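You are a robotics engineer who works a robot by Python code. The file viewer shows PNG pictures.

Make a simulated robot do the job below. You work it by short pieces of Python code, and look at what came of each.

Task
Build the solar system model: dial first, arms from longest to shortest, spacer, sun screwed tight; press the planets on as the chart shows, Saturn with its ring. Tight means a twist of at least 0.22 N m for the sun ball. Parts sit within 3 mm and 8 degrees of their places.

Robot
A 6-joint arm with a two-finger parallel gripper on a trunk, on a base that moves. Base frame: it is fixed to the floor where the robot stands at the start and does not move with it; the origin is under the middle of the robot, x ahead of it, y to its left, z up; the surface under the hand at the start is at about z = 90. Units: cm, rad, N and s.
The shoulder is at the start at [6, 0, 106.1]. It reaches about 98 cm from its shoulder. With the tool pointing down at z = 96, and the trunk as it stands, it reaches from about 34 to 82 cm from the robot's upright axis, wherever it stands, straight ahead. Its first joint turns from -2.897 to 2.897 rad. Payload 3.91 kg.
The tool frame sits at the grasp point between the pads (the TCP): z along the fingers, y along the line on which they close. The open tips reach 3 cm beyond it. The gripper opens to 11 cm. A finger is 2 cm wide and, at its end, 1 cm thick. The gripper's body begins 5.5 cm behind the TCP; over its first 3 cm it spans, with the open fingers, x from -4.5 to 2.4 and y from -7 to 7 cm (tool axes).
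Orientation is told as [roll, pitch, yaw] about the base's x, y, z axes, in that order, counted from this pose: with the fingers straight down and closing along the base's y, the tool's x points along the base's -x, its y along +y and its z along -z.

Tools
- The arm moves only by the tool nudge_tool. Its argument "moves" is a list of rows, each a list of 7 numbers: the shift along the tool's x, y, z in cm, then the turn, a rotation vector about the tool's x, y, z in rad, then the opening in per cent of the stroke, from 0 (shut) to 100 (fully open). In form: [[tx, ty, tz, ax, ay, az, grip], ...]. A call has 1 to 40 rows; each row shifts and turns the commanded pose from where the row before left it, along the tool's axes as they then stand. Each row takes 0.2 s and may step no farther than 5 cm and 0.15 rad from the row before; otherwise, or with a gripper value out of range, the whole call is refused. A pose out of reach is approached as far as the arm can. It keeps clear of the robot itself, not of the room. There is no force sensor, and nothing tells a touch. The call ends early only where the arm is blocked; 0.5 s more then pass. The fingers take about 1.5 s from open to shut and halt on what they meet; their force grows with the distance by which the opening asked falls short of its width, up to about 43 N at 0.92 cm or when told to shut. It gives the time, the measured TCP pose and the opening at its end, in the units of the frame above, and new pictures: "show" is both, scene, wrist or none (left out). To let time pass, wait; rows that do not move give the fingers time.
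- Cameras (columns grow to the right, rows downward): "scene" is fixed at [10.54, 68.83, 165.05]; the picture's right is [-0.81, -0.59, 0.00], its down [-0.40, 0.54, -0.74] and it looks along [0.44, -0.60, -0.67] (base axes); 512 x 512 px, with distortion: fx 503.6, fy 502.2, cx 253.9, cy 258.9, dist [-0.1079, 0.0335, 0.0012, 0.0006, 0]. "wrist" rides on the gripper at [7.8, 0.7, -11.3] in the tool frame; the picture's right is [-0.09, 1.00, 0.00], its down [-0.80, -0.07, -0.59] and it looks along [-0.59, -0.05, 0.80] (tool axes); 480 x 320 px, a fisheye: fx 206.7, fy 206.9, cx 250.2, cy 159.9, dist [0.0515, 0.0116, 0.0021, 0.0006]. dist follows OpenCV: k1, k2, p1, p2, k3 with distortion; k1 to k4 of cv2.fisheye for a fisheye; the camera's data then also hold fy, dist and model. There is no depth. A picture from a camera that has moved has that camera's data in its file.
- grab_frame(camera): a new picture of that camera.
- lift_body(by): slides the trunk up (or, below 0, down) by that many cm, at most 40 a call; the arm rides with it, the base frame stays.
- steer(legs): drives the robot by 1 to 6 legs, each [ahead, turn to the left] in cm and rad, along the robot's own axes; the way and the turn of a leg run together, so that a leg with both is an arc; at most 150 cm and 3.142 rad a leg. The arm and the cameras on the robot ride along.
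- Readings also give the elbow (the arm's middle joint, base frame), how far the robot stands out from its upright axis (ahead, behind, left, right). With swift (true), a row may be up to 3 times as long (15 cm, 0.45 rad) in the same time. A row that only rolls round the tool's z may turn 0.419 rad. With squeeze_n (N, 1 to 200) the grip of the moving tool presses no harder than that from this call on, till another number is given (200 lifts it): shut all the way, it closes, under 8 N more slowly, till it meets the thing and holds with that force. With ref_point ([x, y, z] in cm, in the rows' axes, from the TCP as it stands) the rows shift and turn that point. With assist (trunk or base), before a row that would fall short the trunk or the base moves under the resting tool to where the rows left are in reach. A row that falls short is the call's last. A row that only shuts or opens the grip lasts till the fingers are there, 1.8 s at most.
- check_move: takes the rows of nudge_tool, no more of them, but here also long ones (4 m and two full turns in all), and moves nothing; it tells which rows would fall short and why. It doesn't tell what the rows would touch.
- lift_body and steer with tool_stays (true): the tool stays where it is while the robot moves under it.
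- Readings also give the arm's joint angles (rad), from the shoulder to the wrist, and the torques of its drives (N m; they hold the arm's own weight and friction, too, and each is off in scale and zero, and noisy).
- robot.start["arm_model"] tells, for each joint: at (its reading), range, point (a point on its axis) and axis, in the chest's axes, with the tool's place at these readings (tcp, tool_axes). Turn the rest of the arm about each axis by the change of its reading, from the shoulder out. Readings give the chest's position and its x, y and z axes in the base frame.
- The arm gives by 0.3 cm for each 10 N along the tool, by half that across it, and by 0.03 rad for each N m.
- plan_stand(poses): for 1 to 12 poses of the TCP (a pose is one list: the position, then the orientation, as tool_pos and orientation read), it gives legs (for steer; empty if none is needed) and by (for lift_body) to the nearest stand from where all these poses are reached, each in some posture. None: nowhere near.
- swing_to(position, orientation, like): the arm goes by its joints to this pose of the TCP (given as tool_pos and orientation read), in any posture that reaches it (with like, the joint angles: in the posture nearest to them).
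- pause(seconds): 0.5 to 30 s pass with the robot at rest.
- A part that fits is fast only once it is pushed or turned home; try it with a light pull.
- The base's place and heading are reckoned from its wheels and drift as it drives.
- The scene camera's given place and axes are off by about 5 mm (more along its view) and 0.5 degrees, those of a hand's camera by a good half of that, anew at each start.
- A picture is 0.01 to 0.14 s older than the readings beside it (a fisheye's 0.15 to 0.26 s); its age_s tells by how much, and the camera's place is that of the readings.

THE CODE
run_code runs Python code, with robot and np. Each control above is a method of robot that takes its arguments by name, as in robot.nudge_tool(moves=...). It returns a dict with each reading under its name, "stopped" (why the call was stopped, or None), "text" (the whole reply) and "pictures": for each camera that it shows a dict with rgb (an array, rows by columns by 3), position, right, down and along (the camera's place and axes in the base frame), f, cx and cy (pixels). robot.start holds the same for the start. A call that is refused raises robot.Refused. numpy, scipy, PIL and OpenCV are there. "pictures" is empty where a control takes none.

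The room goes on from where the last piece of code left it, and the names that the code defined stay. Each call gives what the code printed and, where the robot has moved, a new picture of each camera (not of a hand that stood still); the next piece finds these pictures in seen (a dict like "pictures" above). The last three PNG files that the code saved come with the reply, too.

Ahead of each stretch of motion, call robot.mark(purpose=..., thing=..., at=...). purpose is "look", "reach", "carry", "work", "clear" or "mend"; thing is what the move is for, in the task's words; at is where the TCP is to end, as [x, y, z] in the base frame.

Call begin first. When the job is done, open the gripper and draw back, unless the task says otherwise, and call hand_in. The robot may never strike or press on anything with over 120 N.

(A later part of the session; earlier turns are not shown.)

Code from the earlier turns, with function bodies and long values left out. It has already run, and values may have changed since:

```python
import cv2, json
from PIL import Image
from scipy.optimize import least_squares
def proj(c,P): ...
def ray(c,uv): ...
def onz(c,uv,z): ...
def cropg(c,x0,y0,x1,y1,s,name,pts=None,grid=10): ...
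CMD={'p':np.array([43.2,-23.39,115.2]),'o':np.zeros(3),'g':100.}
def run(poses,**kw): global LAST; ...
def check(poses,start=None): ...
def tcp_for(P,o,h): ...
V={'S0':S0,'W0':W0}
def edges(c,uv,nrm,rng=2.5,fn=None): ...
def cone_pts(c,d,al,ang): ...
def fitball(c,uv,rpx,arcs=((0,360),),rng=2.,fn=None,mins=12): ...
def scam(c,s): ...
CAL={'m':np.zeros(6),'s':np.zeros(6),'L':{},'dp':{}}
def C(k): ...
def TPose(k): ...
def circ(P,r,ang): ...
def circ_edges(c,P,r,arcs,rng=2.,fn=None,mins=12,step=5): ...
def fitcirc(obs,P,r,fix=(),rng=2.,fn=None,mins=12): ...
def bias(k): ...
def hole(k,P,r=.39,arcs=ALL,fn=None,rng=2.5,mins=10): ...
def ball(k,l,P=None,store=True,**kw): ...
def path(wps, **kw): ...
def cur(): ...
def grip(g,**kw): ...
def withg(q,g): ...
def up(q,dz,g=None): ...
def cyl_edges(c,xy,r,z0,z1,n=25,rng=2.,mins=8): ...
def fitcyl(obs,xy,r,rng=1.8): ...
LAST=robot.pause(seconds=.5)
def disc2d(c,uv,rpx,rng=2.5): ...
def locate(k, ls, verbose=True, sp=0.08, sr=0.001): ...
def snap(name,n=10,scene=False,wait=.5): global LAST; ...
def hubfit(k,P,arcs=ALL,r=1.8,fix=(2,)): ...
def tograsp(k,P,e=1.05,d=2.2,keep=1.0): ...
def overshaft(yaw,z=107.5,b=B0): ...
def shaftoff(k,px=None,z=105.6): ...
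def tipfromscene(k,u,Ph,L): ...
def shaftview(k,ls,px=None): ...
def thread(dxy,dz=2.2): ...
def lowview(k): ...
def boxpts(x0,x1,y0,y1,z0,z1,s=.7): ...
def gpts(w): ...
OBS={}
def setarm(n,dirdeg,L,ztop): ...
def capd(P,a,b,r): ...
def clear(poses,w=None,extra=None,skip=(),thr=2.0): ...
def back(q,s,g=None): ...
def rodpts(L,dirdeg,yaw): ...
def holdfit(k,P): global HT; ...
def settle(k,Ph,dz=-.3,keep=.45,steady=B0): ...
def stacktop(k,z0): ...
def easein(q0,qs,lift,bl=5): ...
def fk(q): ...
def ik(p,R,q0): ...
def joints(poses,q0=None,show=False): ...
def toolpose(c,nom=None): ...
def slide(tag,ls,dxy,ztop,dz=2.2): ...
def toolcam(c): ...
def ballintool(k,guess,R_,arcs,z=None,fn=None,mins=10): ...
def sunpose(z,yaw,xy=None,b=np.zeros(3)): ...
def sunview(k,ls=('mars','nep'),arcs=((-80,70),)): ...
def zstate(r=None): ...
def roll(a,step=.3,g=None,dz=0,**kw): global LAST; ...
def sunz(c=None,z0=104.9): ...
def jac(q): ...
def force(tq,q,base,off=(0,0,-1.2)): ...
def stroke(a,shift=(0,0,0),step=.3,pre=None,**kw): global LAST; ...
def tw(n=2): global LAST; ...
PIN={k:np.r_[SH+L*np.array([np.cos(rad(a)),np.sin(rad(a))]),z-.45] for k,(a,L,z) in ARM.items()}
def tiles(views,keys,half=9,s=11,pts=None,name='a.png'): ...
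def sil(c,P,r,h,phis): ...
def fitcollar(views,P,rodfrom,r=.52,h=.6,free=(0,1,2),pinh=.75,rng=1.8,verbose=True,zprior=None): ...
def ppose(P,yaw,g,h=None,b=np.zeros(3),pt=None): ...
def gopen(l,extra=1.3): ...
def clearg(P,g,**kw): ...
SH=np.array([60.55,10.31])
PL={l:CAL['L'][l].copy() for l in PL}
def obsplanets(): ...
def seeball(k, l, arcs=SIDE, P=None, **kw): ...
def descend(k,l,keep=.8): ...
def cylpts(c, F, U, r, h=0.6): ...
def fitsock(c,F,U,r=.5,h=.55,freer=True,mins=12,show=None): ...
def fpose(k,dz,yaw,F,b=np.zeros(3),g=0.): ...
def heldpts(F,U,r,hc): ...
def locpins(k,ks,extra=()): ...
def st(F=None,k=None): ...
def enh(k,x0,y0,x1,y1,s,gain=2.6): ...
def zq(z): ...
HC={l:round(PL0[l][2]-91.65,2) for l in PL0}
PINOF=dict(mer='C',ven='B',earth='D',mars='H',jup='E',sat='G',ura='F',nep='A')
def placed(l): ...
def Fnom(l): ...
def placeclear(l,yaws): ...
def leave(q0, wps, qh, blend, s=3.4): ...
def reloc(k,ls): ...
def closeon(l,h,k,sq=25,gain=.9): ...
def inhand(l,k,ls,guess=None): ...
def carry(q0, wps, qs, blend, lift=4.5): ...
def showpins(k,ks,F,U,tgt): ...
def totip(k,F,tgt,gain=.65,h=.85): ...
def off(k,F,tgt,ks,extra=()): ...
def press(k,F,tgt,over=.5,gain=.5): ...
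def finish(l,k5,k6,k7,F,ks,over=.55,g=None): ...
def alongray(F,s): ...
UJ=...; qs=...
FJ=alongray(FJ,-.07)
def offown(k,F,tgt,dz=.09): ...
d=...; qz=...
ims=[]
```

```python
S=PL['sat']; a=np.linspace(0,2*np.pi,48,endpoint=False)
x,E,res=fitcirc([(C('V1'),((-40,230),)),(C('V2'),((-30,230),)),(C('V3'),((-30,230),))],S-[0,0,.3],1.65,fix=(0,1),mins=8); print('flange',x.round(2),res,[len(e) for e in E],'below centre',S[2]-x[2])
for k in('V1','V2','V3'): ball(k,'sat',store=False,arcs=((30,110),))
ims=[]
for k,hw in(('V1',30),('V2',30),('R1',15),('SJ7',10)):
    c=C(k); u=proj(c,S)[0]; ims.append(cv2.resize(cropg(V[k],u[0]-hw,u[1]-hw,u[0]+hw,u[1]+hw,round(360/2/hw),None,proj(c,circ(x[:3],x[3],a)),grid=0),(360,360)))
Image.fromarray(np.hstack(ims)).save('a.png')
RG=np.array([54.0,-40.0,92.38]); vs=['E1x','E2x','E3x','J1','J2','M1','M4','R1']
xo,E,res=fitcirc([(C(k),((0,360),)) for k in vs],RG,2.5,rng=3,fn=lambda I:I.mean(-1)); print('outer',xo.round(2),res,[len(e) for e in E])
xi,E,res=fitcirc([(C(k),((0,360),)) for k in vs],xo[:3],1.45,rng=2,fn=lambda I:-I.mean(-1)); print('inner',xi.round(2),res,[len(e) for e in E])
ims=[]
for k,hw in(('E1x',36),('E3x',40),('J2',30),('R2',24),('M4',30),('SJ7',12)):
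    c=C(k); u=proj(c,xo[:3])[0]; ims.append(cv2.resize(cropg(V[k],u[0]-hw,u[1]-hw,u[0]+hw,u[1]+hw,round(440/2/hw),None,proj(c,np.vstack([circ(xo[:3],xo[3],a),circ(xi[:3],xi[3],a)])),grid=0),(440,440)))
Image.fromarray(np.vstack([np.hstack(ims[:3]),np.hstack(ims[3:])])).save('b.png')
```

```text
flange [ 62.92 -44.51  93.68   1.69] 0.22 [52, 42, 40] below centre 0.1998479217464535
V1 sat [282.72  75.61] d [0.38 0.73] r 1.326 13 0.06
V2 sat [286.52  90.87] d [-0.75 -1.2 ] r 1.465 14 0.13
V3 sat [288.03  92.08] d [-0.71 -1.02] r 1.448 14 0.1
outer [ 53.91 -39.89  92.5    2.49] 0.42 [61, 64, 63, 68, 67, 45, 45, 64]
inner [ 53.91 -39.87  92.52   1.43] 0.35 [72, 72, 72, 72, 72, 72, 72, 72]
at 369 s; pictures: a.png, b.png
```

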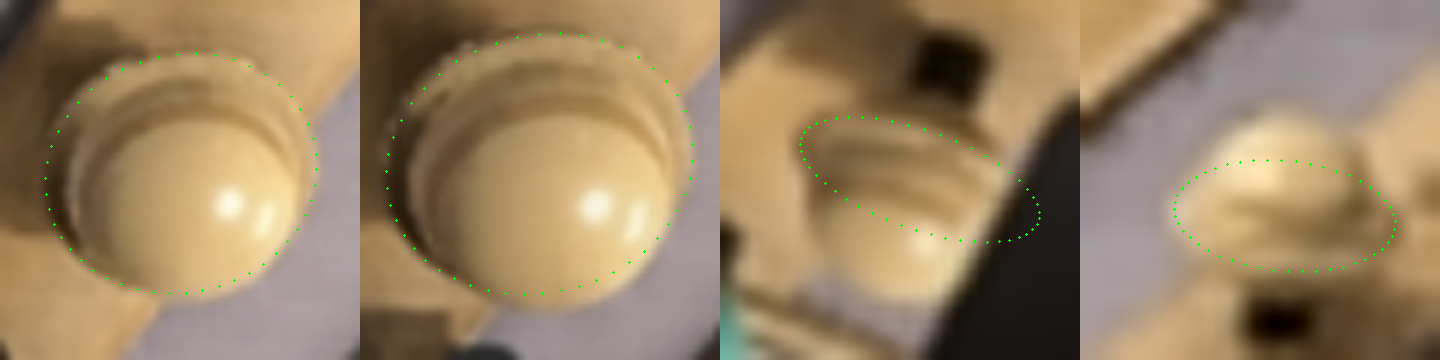

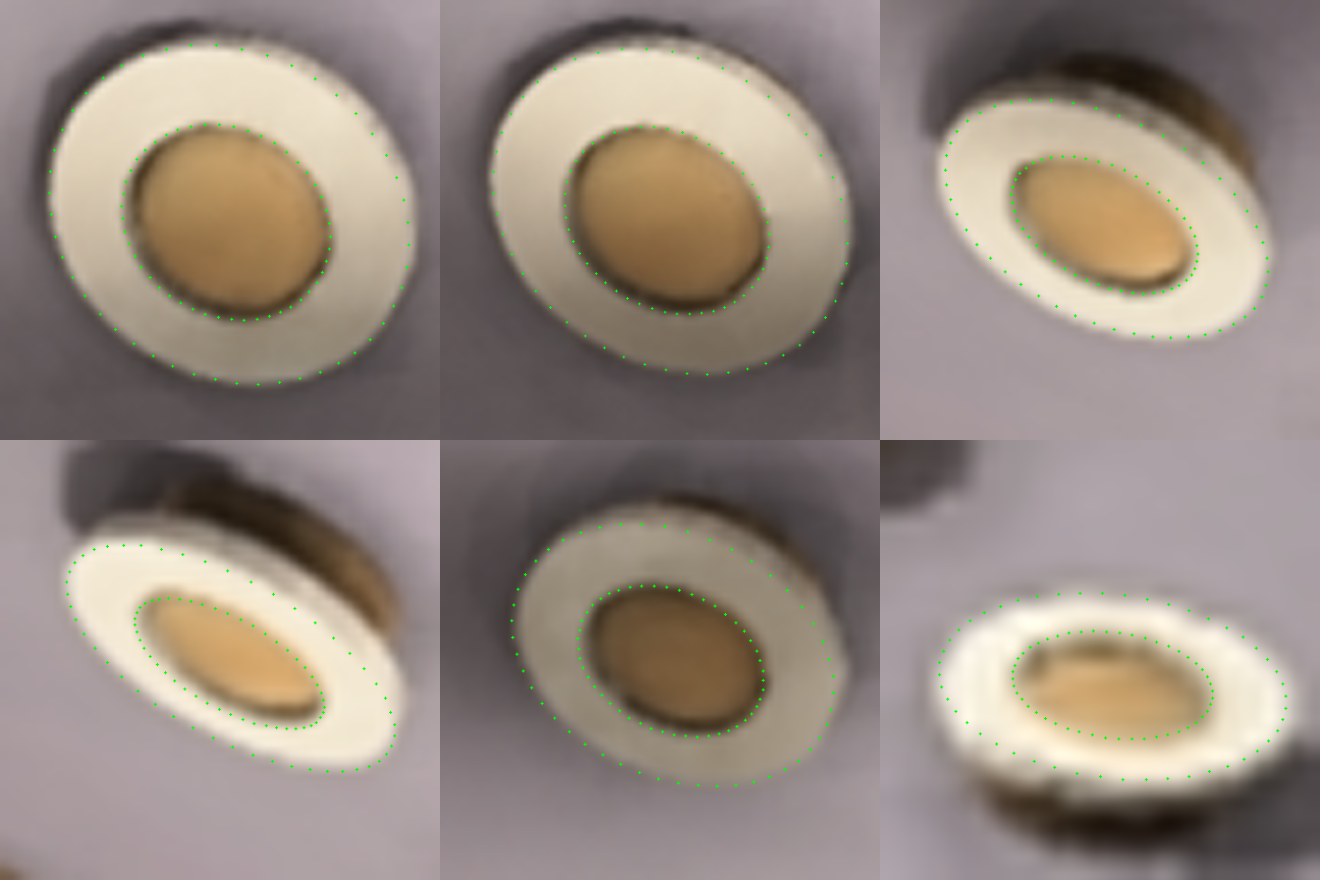

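```python
RING=np.array([53.91,-39.88,92.5]); PL['sat'][2]=93.92; HC['sat']=2.28; CAL['L']['sat']=PL['sat'].copy()
placeclear('sat',[-57,-40])
g=round((3.4+1.3)/.11,1); qg=ppose(PL['sat'],np.radians(-55),g,b=np.array([.03,.17,0.05])); qh=up(qg,2.9); q0=cur()
w2=q0.copy(); w2[:3]=[58,-12,107]; w2[5]=np.radians(8); w2[6]=g; w3=up(qh,3.5); w3[:2]+=[-.6,2]
P=leave(q0,[w2,w3],qh,[6,4],s=3.8); print(P[:,[0,1,2,5]].round(1)); clear(P,thr=2.3); Q=joints(P); check(P)
s_=dict(CMD); CMD.update(p=qh[:3],o=qh[3:6],g=g); clear([qg],thr=2); CMD.update(s_)
```

```text
-57 rows 1 {}
-40 rows 1 {}
[[ 58.5  -2.5 102.7   0.4]
 [ 58.2  -2.7 103.8   0.4]
 [ 57.7  -2.9 105.8   0.4]
 [ 57.4  -3.2 107.3   0.4]
 [ 57.5  -6.9 107.6   0.3]
 [ 57.9 -10.8 107.1   0.2]
 [ 58.4 -14.6 106.6   0. ]
 [ 58.8 -18.2 106.   -0.1]
 [ 59.3 -21.9 105.4  -0.2]
 [ 59.8 -25.5 104.9  -0.4]
 [ 60.3 -29.2 104.3  -0.5]
 [ 60.8 -32.9 103.7  -0.6]
 [ 61.2 -36.5 103.1  -0.8]
 [ 61.7 -40.2 102.4  -0.9]
 [ 62.3 -43.4 100.5  -1. ]
 [ 62.6 -44.3  99.2  -1. ]
 [ 62.6 -44.3  98.9  -1. ]
 [ 62.6 -44.3  98.7  -1. ]]
rows 18 {('finger', 'sat'): (1.12, 17), ('finger', 'rodE'): (1.85, 0), ('finger', 'pinE'): (1.98, 0), ('finger', 'ven'): (2.28, 0), ('finger', 'jup'): (0.51, 0)}
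end [ 0.64  0.81  0.    1.2  -0.11  0.89  0.38] max step [0.07 0.08 0.   0.11 0.03 0.05 0.11] min [ 0.1   0.25  0.    1.19 -0.11  0.67 -0.69] max [0.64 0.81 0.   1.92 0.22 0.9  0.38] err 0.0
every row is in reach
rows 1 {('finger', 'sat'): (0.53, 0), ('finger', 'rack'): (1.67, 0)}
at 369 s; pictures: scene, wrist
```

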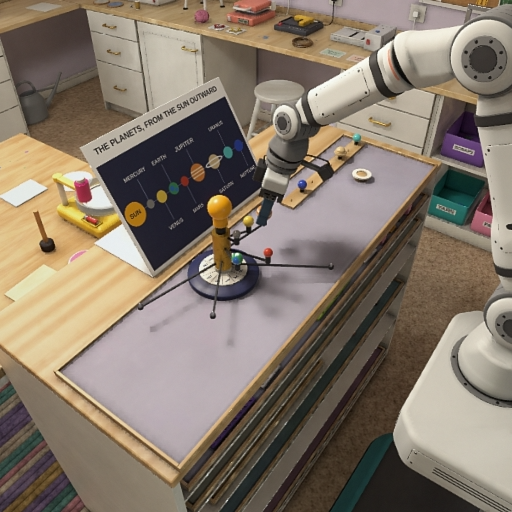

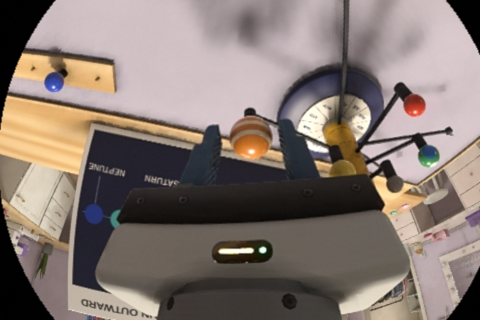

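```python
robot.mark(purpose='reach',thing='Saturn',at=list(qg[:3].round(1)))
run(P); snap('T1',scene=True)
a=np.linspace(0,2*np.pi,36,endpoint=False); c=C('T1'); FL=np.r_[PL['sat'][:2],93.68]
cropg(V['T1'],100,0,400,190,4,'a.png',proj(c,np.vstack([circ(FL,1.69,a),circ(RING,1.44,a),circ(RING,2.5,a)])));
cropg(V['T1'],220,85,280,145,14,'b.png',proj(c,circ(FL,1.69,a)));
```

```text
t 372.4 pos [62.58, -44.07, 98.79] err [-0.02  0.19  0.09] oerr [ 0.004 -0.     0.002] w 4.74 tq [-0.34, -25.14, 0.31, -7.9, -0.15, -0.27, 0.04]
at 373 s; pictures: scene, wrist, a.png, b.png
```

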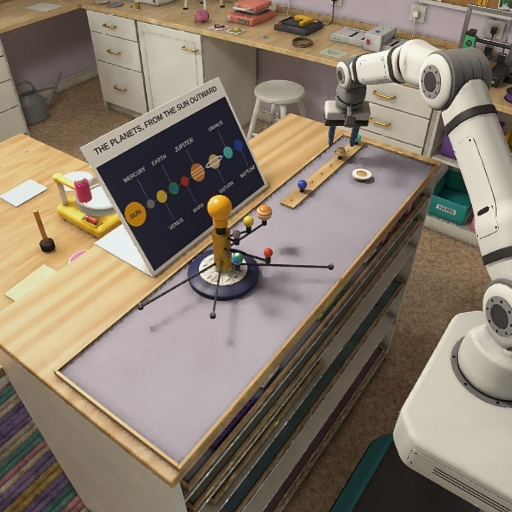

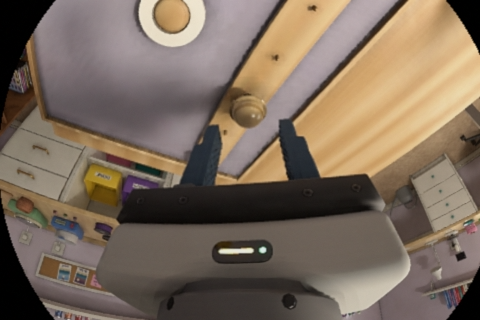

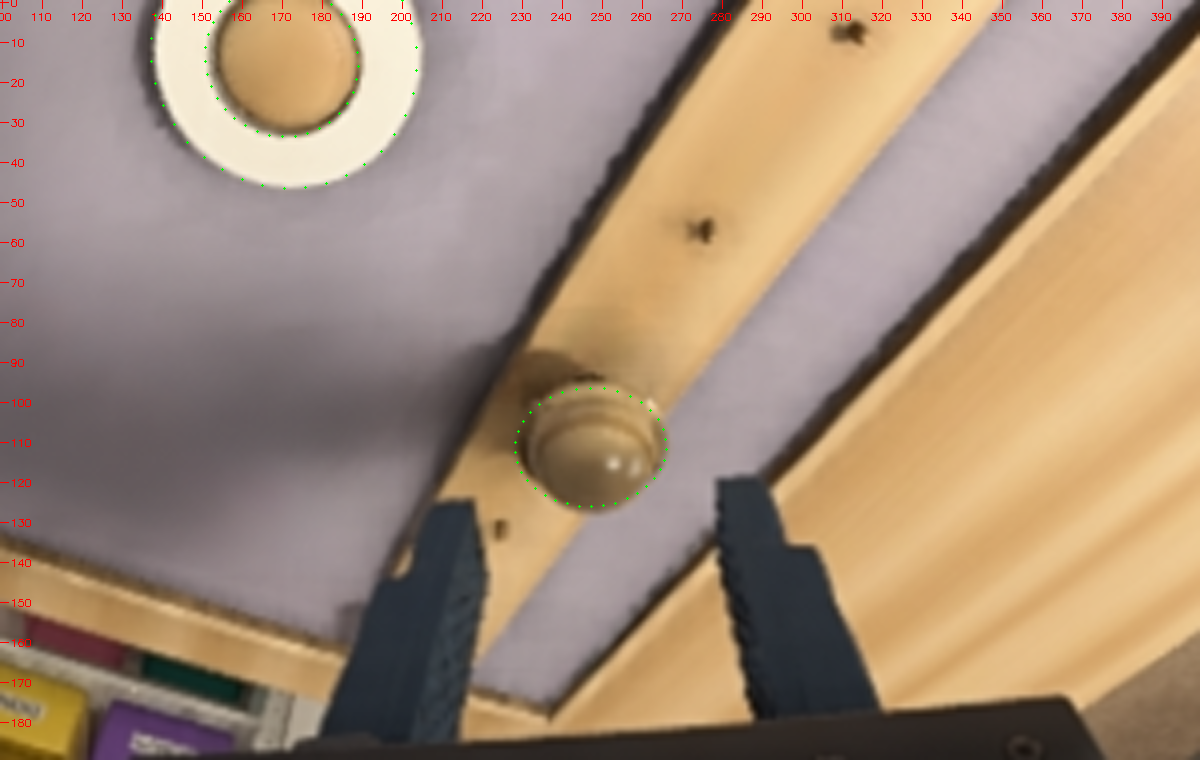

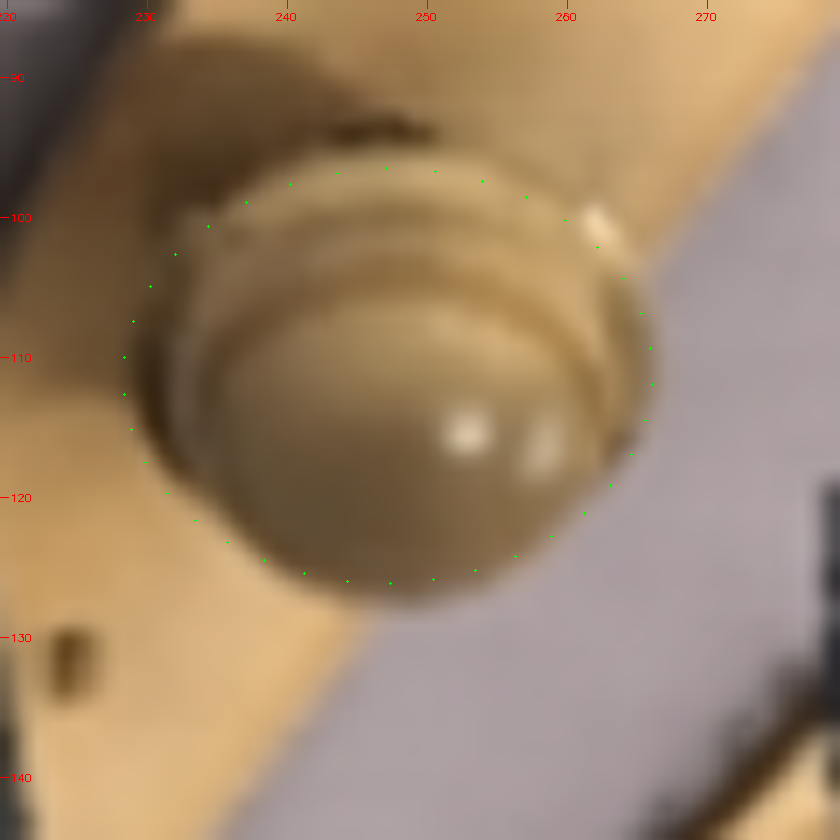

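```python
def dome(c,P,R_,arcs=((35,145),),fn=None,mins=8):
    dist=np.linalg.norm(P-c['position']); al=np.arcsin(R_/dist); u=proj(c,P)[0]; ang=np.radians(np.concatenate([np.arange(a,b,5) for a,b in arcs]))
    for it in range(3):
        d=ray(c,u)[0]; p=cone_pts(c,d,al,ang); n=cone_pts(c,d,al*1.05,ang)-p; n/=np.linalg.norm(n,axis=1)[:,None]
        e,s=edges(c,p,n,2.2 if it==0 else 1.3,fn); ok=(s>mins)&np.isfinite(e[:,0]); rs=ray(c,e[ok])
        o=least_squares(lambda x:(np.arccos(np.clip(rs@ray(c,x)[0],-1,1))-al)*c['f'],u,loss='cauchy',f_scale=.25); u=o.x
    print('dome',u.round(2),'d',(u-proj(c,P)[0]).round(2),ok.sum(),np.median(abs(o.fun)).round(2)); return u,e[ok]
CAL['L']['ring']=RING
def ringuv(c):
    x,E,res=fitcirc([(c,((0,360),))],RING,2.5,fix=(2,3),rng=2.5,fn=lambda I:I.mean(-1)); print('ring',(x[:2]-RING[:2]).round(2),len(E[0]),res); return proj(c,x[:3])[0]
def locsat(k,ring=True):
    CAL['dp'].pop(k,None); c=C(k); u,e=dome(c,PL['sat'],1.4); V[k]['lm']={'sat':u}
    if ring: V[k]['lm']['ring']=ringuv(c)
    locate(k,[]); p,R=TPose(k); c=C(k); h=R.T@(onz(c,u,PL['sat'][2])[0]-p); print('in tool',h.round(2),(R.T@(PL['sat']-p)).round(2))
    x,E,res=fitcirc([(c,((-25+35,205+35),))],FL,1.69,fix=(0,1),mins=6); print('flange',x.round(2),res,len(E[0]))
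    cropg(V[k],216,88,284,160,12,'a.png',np.vstack([e,E[0]])); return h,u
h,u=locsat('T1')
p,R=TPose('T1'); b=bias('T1')[0]; q=cur(); q[:3]=tcp_for(p+R@h,q[3:6],[0,0,1.9])-.5*b-.5*np.array([.03,.12,0.05]); print('shift',(q[:3]-cur()[:3]).round(2))
if np.linalg.norm((q-cur())[:2])<.4:
    q1=cur(); q1[:2]=q[:2]; q1[2]-=.6; run([q1,(q1+q)/2,up(q,.15),q]); snap('T2'); h,u=locsat('T2')
```

```text
dome [247.61 111.82] d [ 0.31 -2.07] 22 0.09
ring [0.05 0.05] 45 0.1
T1 dp [-0.02 -0.    0.26] res [-0.2  0.3  0.2 -0.2] true-cmd [0.08 0.22 0.4 ] [ 0.005 -0.    -0.001]
in tool [ 0.85 -0.07  5.14] [ 0.83 -0.09  5.15]
flange [ 62.92 -44.51  93.75   1.68] 0.26 45
shift [-0.01  0.01 -3.17]
t 374.1 pos [62.48, -44.09, 95.54] err [-0.11  0.16  0.01] oerr [ 0.004 -0.     0.002] w 4.74 tq [-0.25, -25.6, 0.29, -8.15, -0.15, -0.24, 0.05]
dome [250.09 140.29] d [-0.2  -1.96] 22 0.11
ring [0.02 0.  ] 53 0.19
T2 dp [0.01 0.05 0.22] res [-0.2  0.3  0.2 -0.2] true-cmd [-0.12  0.31  0.22] [ 0.005  0.    -0.   ]
in tool [-0.21  0.05  1.95] [-0.24  0.03  1.95]
flange [ 62.92 -44.51  93.61   1.7 ] 0.25 41
at 375 s; pictures: scene, wrist, a.png
```

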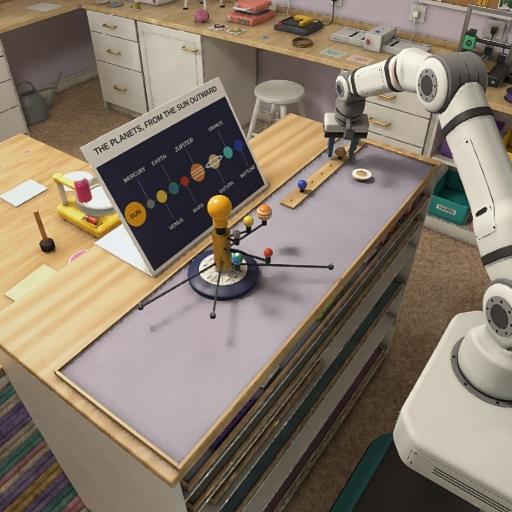

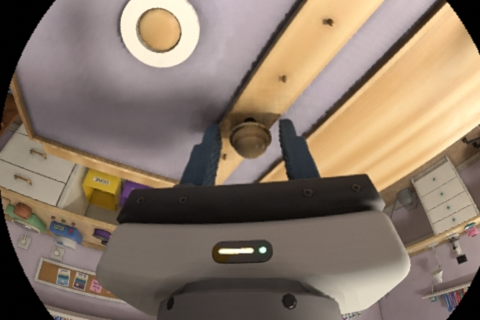

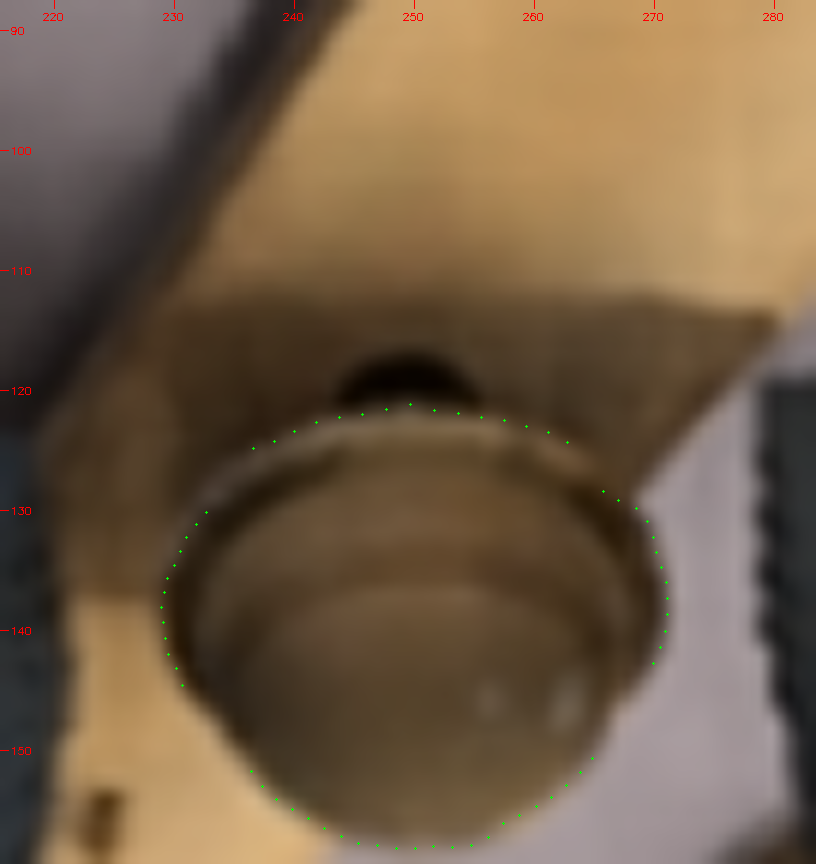

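```python
run([withg(cur(),0)],squeeze_n=20); snap('T3',scene=True)
CAL['L']['satfoot']=np.r_[PL['sat'][:2],91.65]
def locfoot(k):
    CAL['dp'].pop(k,None); c=C(k); Z=np.array([0,0,1.]); 
    # only the near arc of the foot shows
    P=CAL['L']['satfoot']; v=c['position']-P; a0=np.degrees(np.arctan2(v[1],v[0]))
    x,E,res=fitcirc([(c,((a0-60,a0+61),))],P,.5,fix=(2,3),rng=2.5,fn=lambda I:-I.mean(-1),mins=5); print('foot',(x[:2]-P[:2]).round(2),len(E[0]),res)
    V[k]['lm']={'satfoot':proj(c,x[:3])[0],'ring':ringuv(c)}; locate(k,[]); p,R=TPose(k); c=C(k)
    F=R.T@(onz(c,V[k]['lm']['satfoot'],91.65)[0]-p); U=R.T@Z; print('F',F.round(2)); return F,U,E[0]
for k in('T2','T3'): FS,US,e=locfoot(k)
c=C('T3'); uv,al,e2,res=fitball(c,proj(c,PL['sat'])[0]-[0,1],17.5,arcs=((35,145),),rng=3); print(uv,np.sin(al)*np.linalg.norm(PL['sat']-c['position']),res)
Image.fromarray(np.hstack([cropg(V[k],216,100,284,165,9,None,None) for k in('T2','T3')])).save('a.png')
```

```text
t 376.0 pos [62.5, -44.14, 95.57] err [-0.09  0.11  0.04] oerr [0.004 0.001 0.002] w 3.25 tq [0.29, -24.69, 0.42, -7.83, 0.01, -0.25, -0.02]
foot [-0.1   0.14] 25 0.04
ring [0.02 0.  ] 53 0.19
T2 dp [0.01 0.04 0.19] res [-0.2  0.3  0.1 -0.2] true-cmd [-0.12  0.31  0.19] [ 0.004 -0.     0.   ]
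F [0.37 0.05 4.11]
foot [-0.11  0.07] 25 0.04
ring [0.06 0.03] 53 0.18
T3 dp [0.   0.08 0.22] res [ 0.2 -0.1 -0.1  0. ] true-cmd [-0.08  0.29  0.2 ] [0.003 0.002 0.003]
F [ 0.37 -0.01  4.12]
[249.40009838 140.35213908] 1.4158367755290082 0.055439685163513275
at 377 s; pictures: scene, wrist, a.png
```

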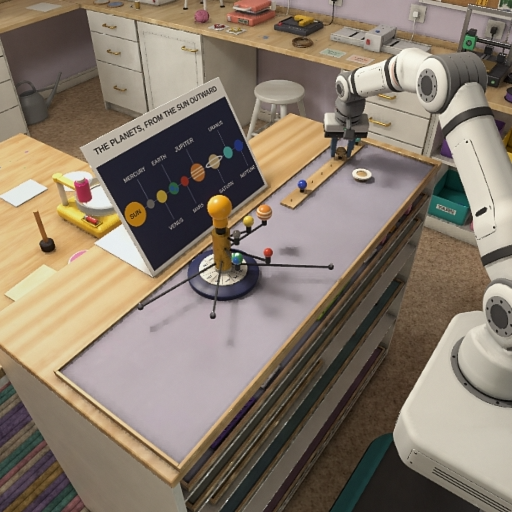

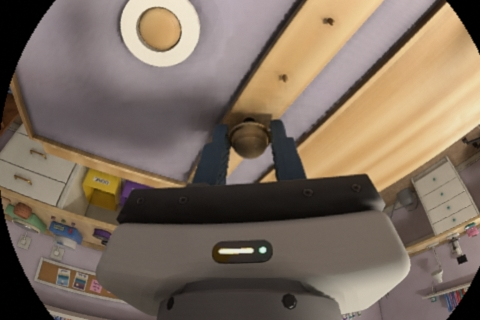

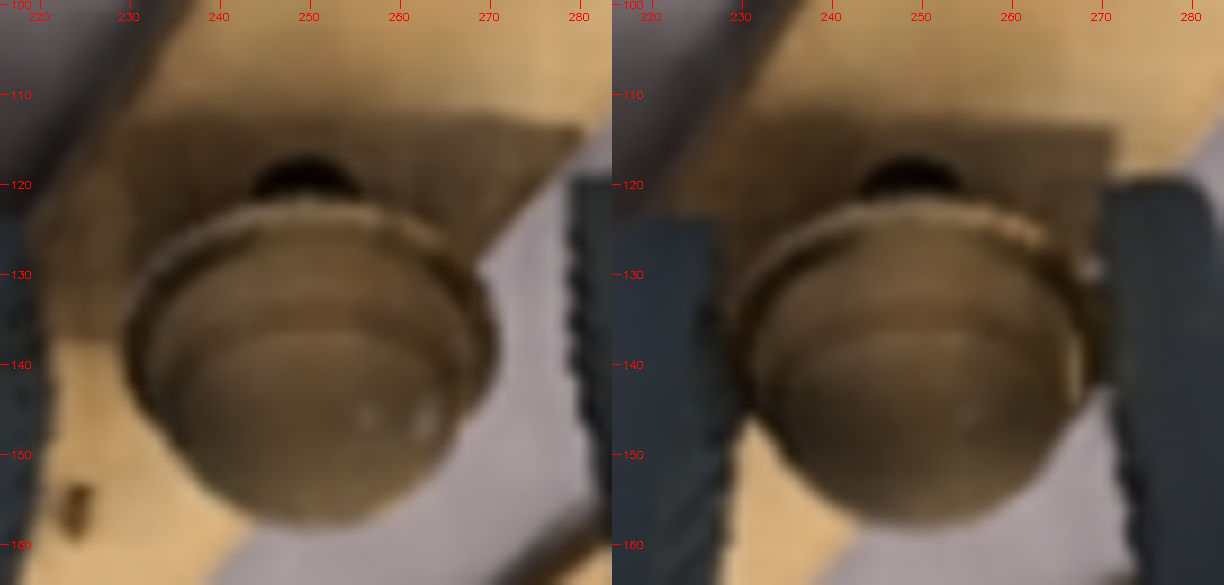

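```python
FS=alongray(FS,-.04); OBS.pop('sat',None); PL.pop('sat',None); CAL['L'].pop('sat',None); CAL['L'].pop('satfoot',None)
yw=np.radians(-55); qs=fpose('G',1.35,yw,FS,np.array([-.1,.2,.1])); q0=cur()
m1=qs.copy(); m1[:3]=[47.5,4,108.5]; m1[5]=np.radians(-45); m2=qs.copy(); m2[:3]=[47.5,17,107]; m2[5]=np.radians(-50)
P=carry(q0,[m1,m2],qs,[7,6],lift=6.5); print(P[:,[0,1,2,5]].round(1)); clear(P,w=3.4,extra=heldpts(FS,US,1.7,2.25),thr=2.6); Q=joints(P); check(P)
```

```text
[[ 62.6 -44.2  95.9  -1. ]
 [ 62.6 -44.2  96.8  -1. ]
 [ 62.6 -44.2  98.1  -1. ]
 [ 62.4 -43.5 101.5  -1. ]
 [ 61.2 -39.9 102.6  -0.9]
 [ 60.  -36.1 103.1  -0.9]
 [ 58.8 -32.2 103.6  -0.9]
 [ 57.6 -28.4 104.2  -0.9]
 [ 56.4 -24.6 104.7  -0.9]
 [ 55.3 -20.8 105.2  -0.9]
 [ 54.1 -17.  105.7  -0.9]
 [ 52.9 -13.2 106.2  -0.8]
 [ 51.7  -9.4 106.7  -0.8]
 [ 50.5  -5.6 107.2  -0.8]
 [ 49.3  -1.7 107.7  -0.8]
 [ 48.3   2.2 108.   -0.8]
 [ 47.7   6.1 108.1  -0.8]
 [ 47.5  10.1 107.8  -0.8]
 [ 47.6  14.1 107.3  -0.9]
 [ 48.3  18.  106.5  -0.9]
 [ 49.5  21.7 105.4  -0.9]
 [ 51.   24.7 104.   -1. ]
 [ 51.3  24.6 102.8  -1. ]
 [ 51.4  24.5 102.4  -1. ]
 [ 51.5  24.4 102.1  -1. ]
 [ 51.5  24.4 102.   -1. ]]
rows 26 {('finger', 'rack'): (1.29, 0), ('finger', 'pinG'): (2.04, 25), ('finger', 'table'): (2.02, 0), ('held', 'rack'): (0.29, 0), ('held', 'rodG'): (1.3, 25), ('held', 'pinG'): (0.47, 25), ('held', 'table'): (1.13, 0)}
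end [-0.6   0.41  0.    1.81 -0.33  0.94  1.75] max step [0.1  0.09 0.   0.14 0.02 0.05 0.12] min [-0.61  0.07  0.    1.2  -0.33  0.75  0.38] max [ 0.64  0.84  0.    2.11 -0.1   0.99  1.75] err 0.0
every row is in reach
at 377 s; pictures: scene, wrist
```

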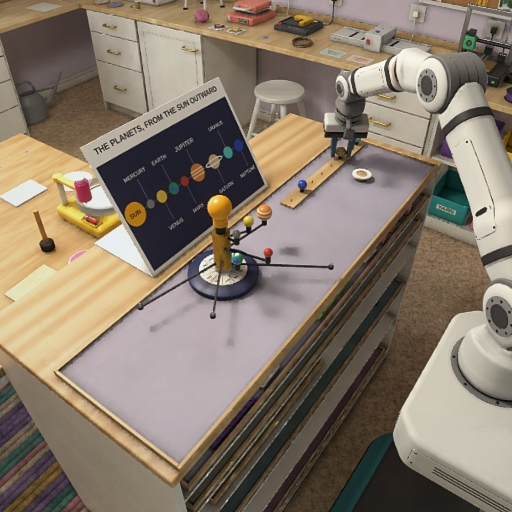

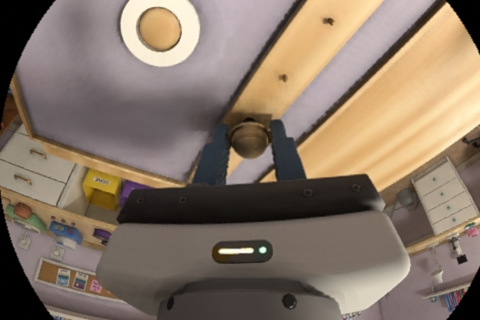

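```python
robot.mark(purpose='carry',thing='Saturn',at=list(up(qs,-1.35)[:3].round(1)))
run(P); snap('T4',scene=True); showpins('T4','GFA',FS,US,'G')
Image.fromarray(np.hstack([cropg(V[k],216,100,284,165,9,None,None) for k in('T3','T4')])).save('c.png')
```

```text
t 381.8 pos [51.25, 24.41, 102.18] err [-0.22  0.03  0.18] oerr [-0.003  0.005  0.003] w 3.25 tq [0.22, -18.03, 0.51, -7.1, -0.28, 0.09, -0.01]
at 382 s; pictures: scene, wrist, a.png, b.png, c.png
```

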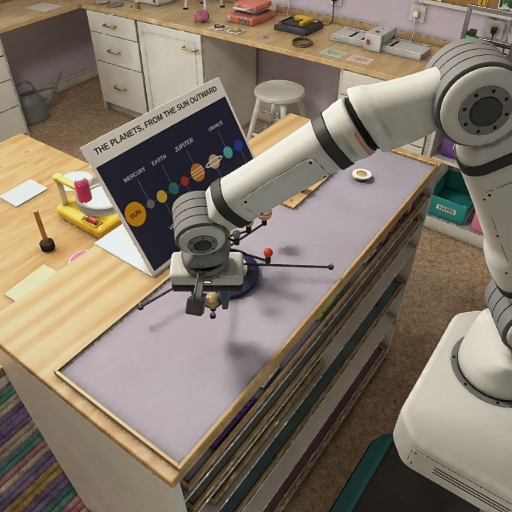

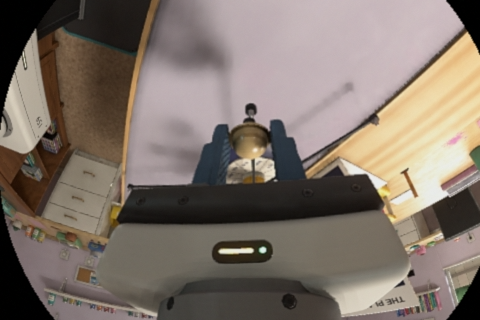

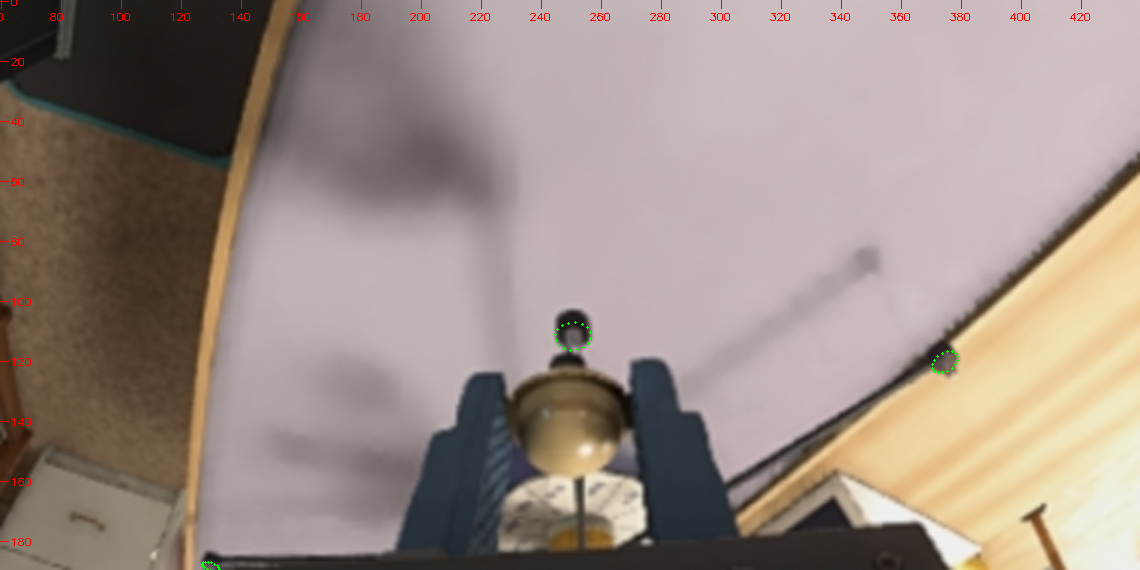

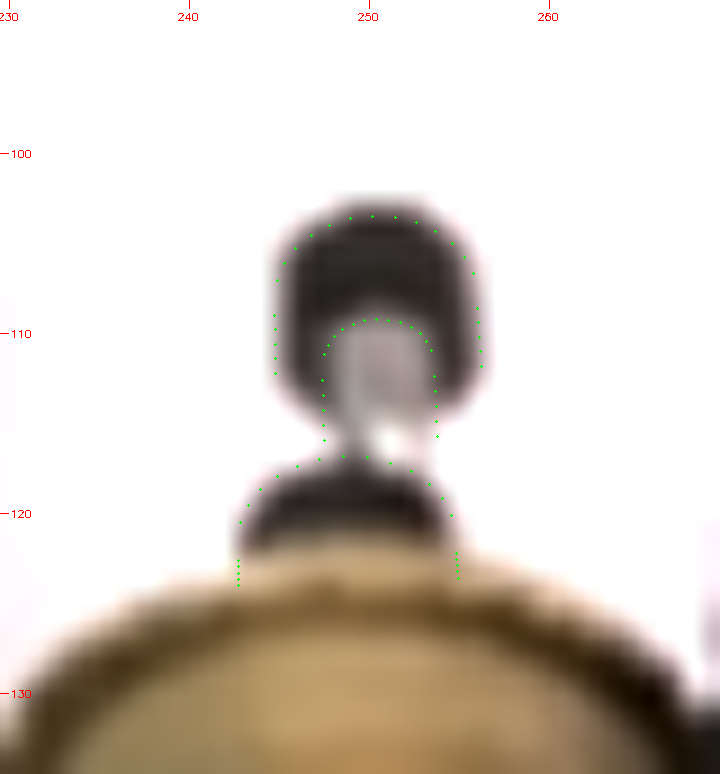

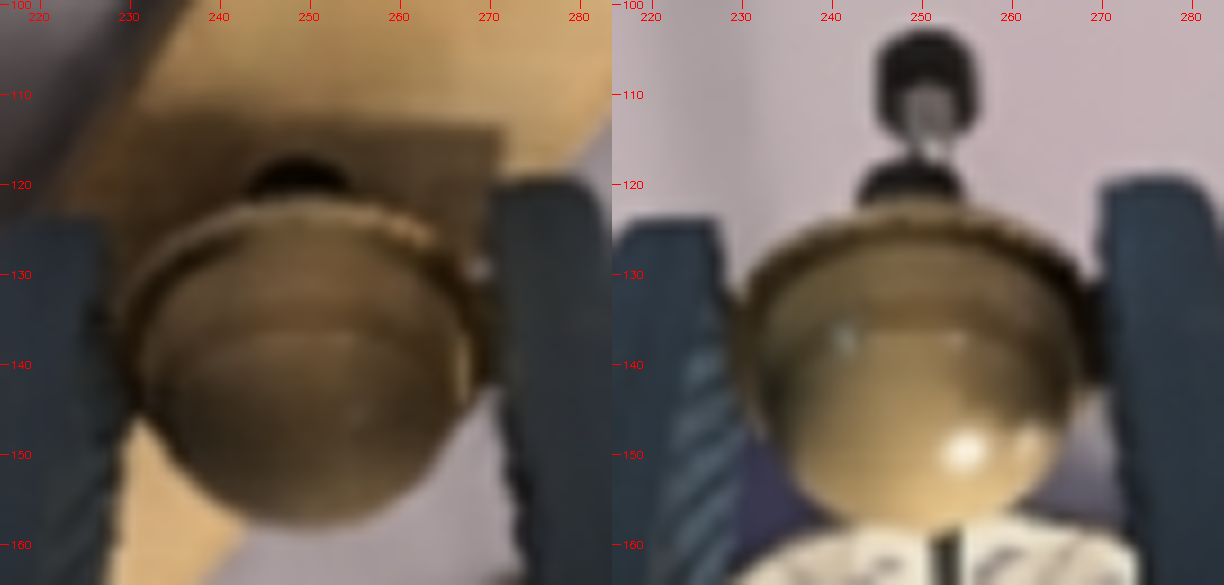

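```python
d=offown('T4',FS,'G'); TQ0=np.array(LAST['joint torques'])
def scenecheck(k,F,U,tgt,hc,r,name='c.png'):
    cs=C('S'+k); p,R=TPose(k); Fw=p+R@F; Hw=Fw+hc*(R@U); u=proj(cs,PIN[tgt])[0]; a=np.linspace(0,2*np.pi,30,endpoint=False)
    dd=(Hw-cs['position']); dist=np.linalg.norm(dd); pts=np.vstack([cone_pts(cs,dd/dist,r/dist,a),proj(cs,circ(PIN[tgt],.52,a[::2]))])
    cropg(V['S'+k],u[0]-18,u[1]-28,u[0]+18,u[1]+8,20,name,pts)
scenecheck('T4',FS,US,'G',2.28,1.4)
if np.linalg.norm(d[:2])<.35:
    robot.mark(purpose='work',thing='Saturn',at=list(up(qs,-1.4)[:3].round(1)))
    totip('T4',FS,'G',gain=.7,h=.95); snap('T5',scene=True); d=offown('T5',FS,'G'); showpins('T5','GFA',FS,US,'G'); st(FS,'G'); scenecheck('T5',FS,US,'G',2.28,1.4,'a.png')
```

```text
own: dp [-0.01  0.01  0.09] foot-pin [-0.16 -0.08  1.45] bias [-0.24  0.1   0.2 ]
t 383.2 pos [51.35, 24.58, 101.55] err [-0.23  0.15 -0.05] oerr [-0.003  0.005  0.005] w 3.25 tq [-0.26, -17.45, 0.37, -7.13, -0.3, 0.07, 0.05]
own: dp [-0.04  0.01  0.09] foot-pin [-0.08  0.09  0.89] bias [-0.27  0.22  0.04]
   meas-cmd [-0.27  0.17 -0.05] foot-pin [-0.07  0.04  0.8 ] force [-0.   0.1 -0.5] w 3.25
at 384 s; pictures: scene, wrist, c.png, b.png, a.png
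```

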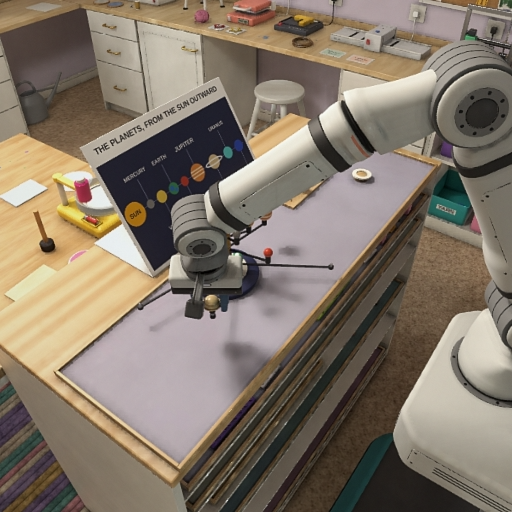

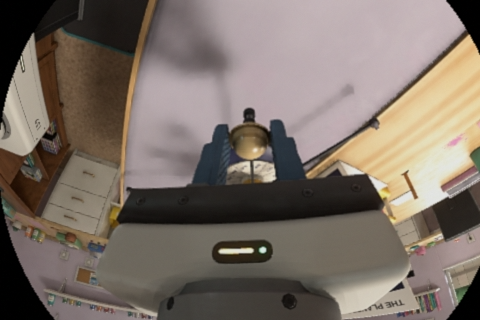

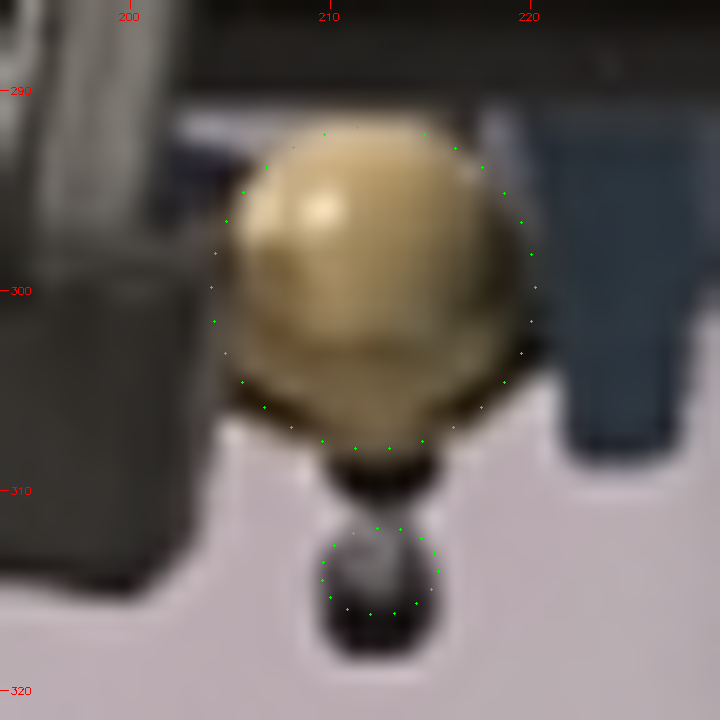

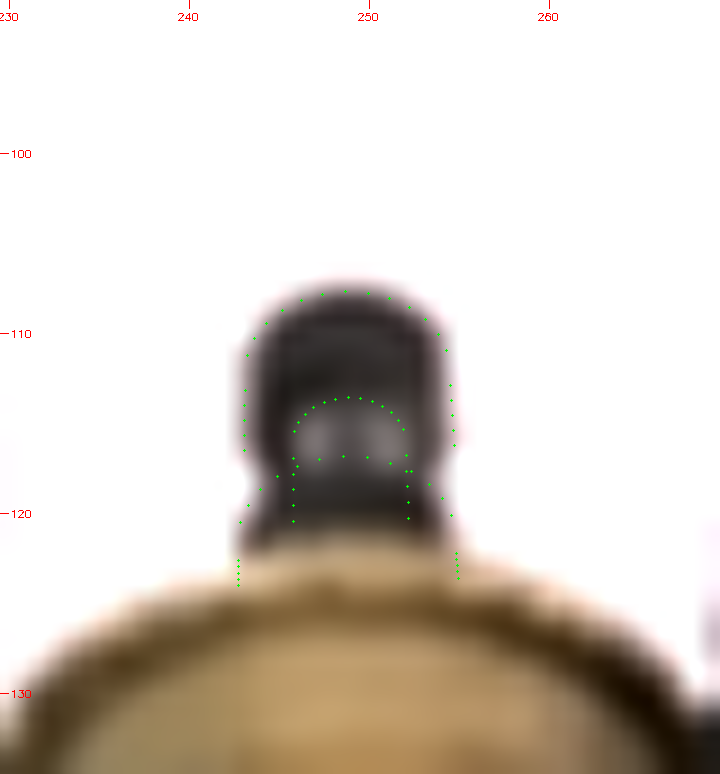

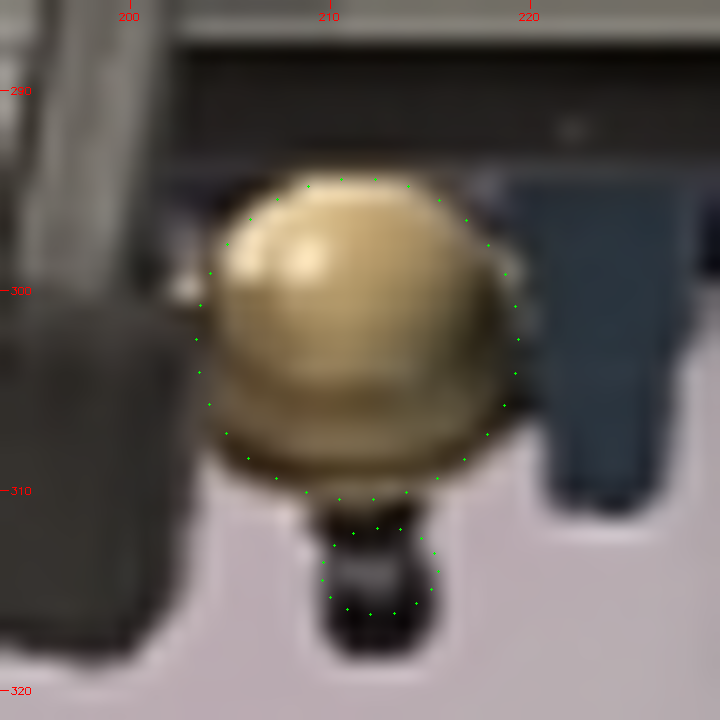

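```python
qz=press('T5',FS,'G',over=.5,gain=.75); snap('T6',scene=True); st(FS,'G'); d=offown('T6',FS,'G')
Image.fromarray(np.hstack([enh(k,224,96,276,165,10,1.6) for k in('T5','T6')])).save('a.png'); scenecheck('T6',FS,US,'G',2.28,1.4,'b.png')
```

```text
t 385.3 pos [51.47, 24.55, 100.65] err [-0.17  0.18  0.4 ] oerr [-0.002  0.003  0.003] w 3.25 tq [-0.63, -15.37, 0.33, -5.86, 0.0, -0.21, 0.02]
   meas-cmd [-0.16  0.18  0.31] foot-pin [ 0.1  -0.03 -0.18] force [ 0.7  1.3 -6. ] w 3.25
   meas-cmd [-0.18  0.17  0.33] foot-pin [ 0.1  -0.03 -0.17] force [ 0.5  1.2 -5.8] w 3.25
own: dp [-0.1  -0.03  0.09] foot-pin [ 0.02 -0.04 -0.06] bias [-0.25  0.16  0.44]
at 386 s; pictures: scene, wrist, a.png, b.png
```

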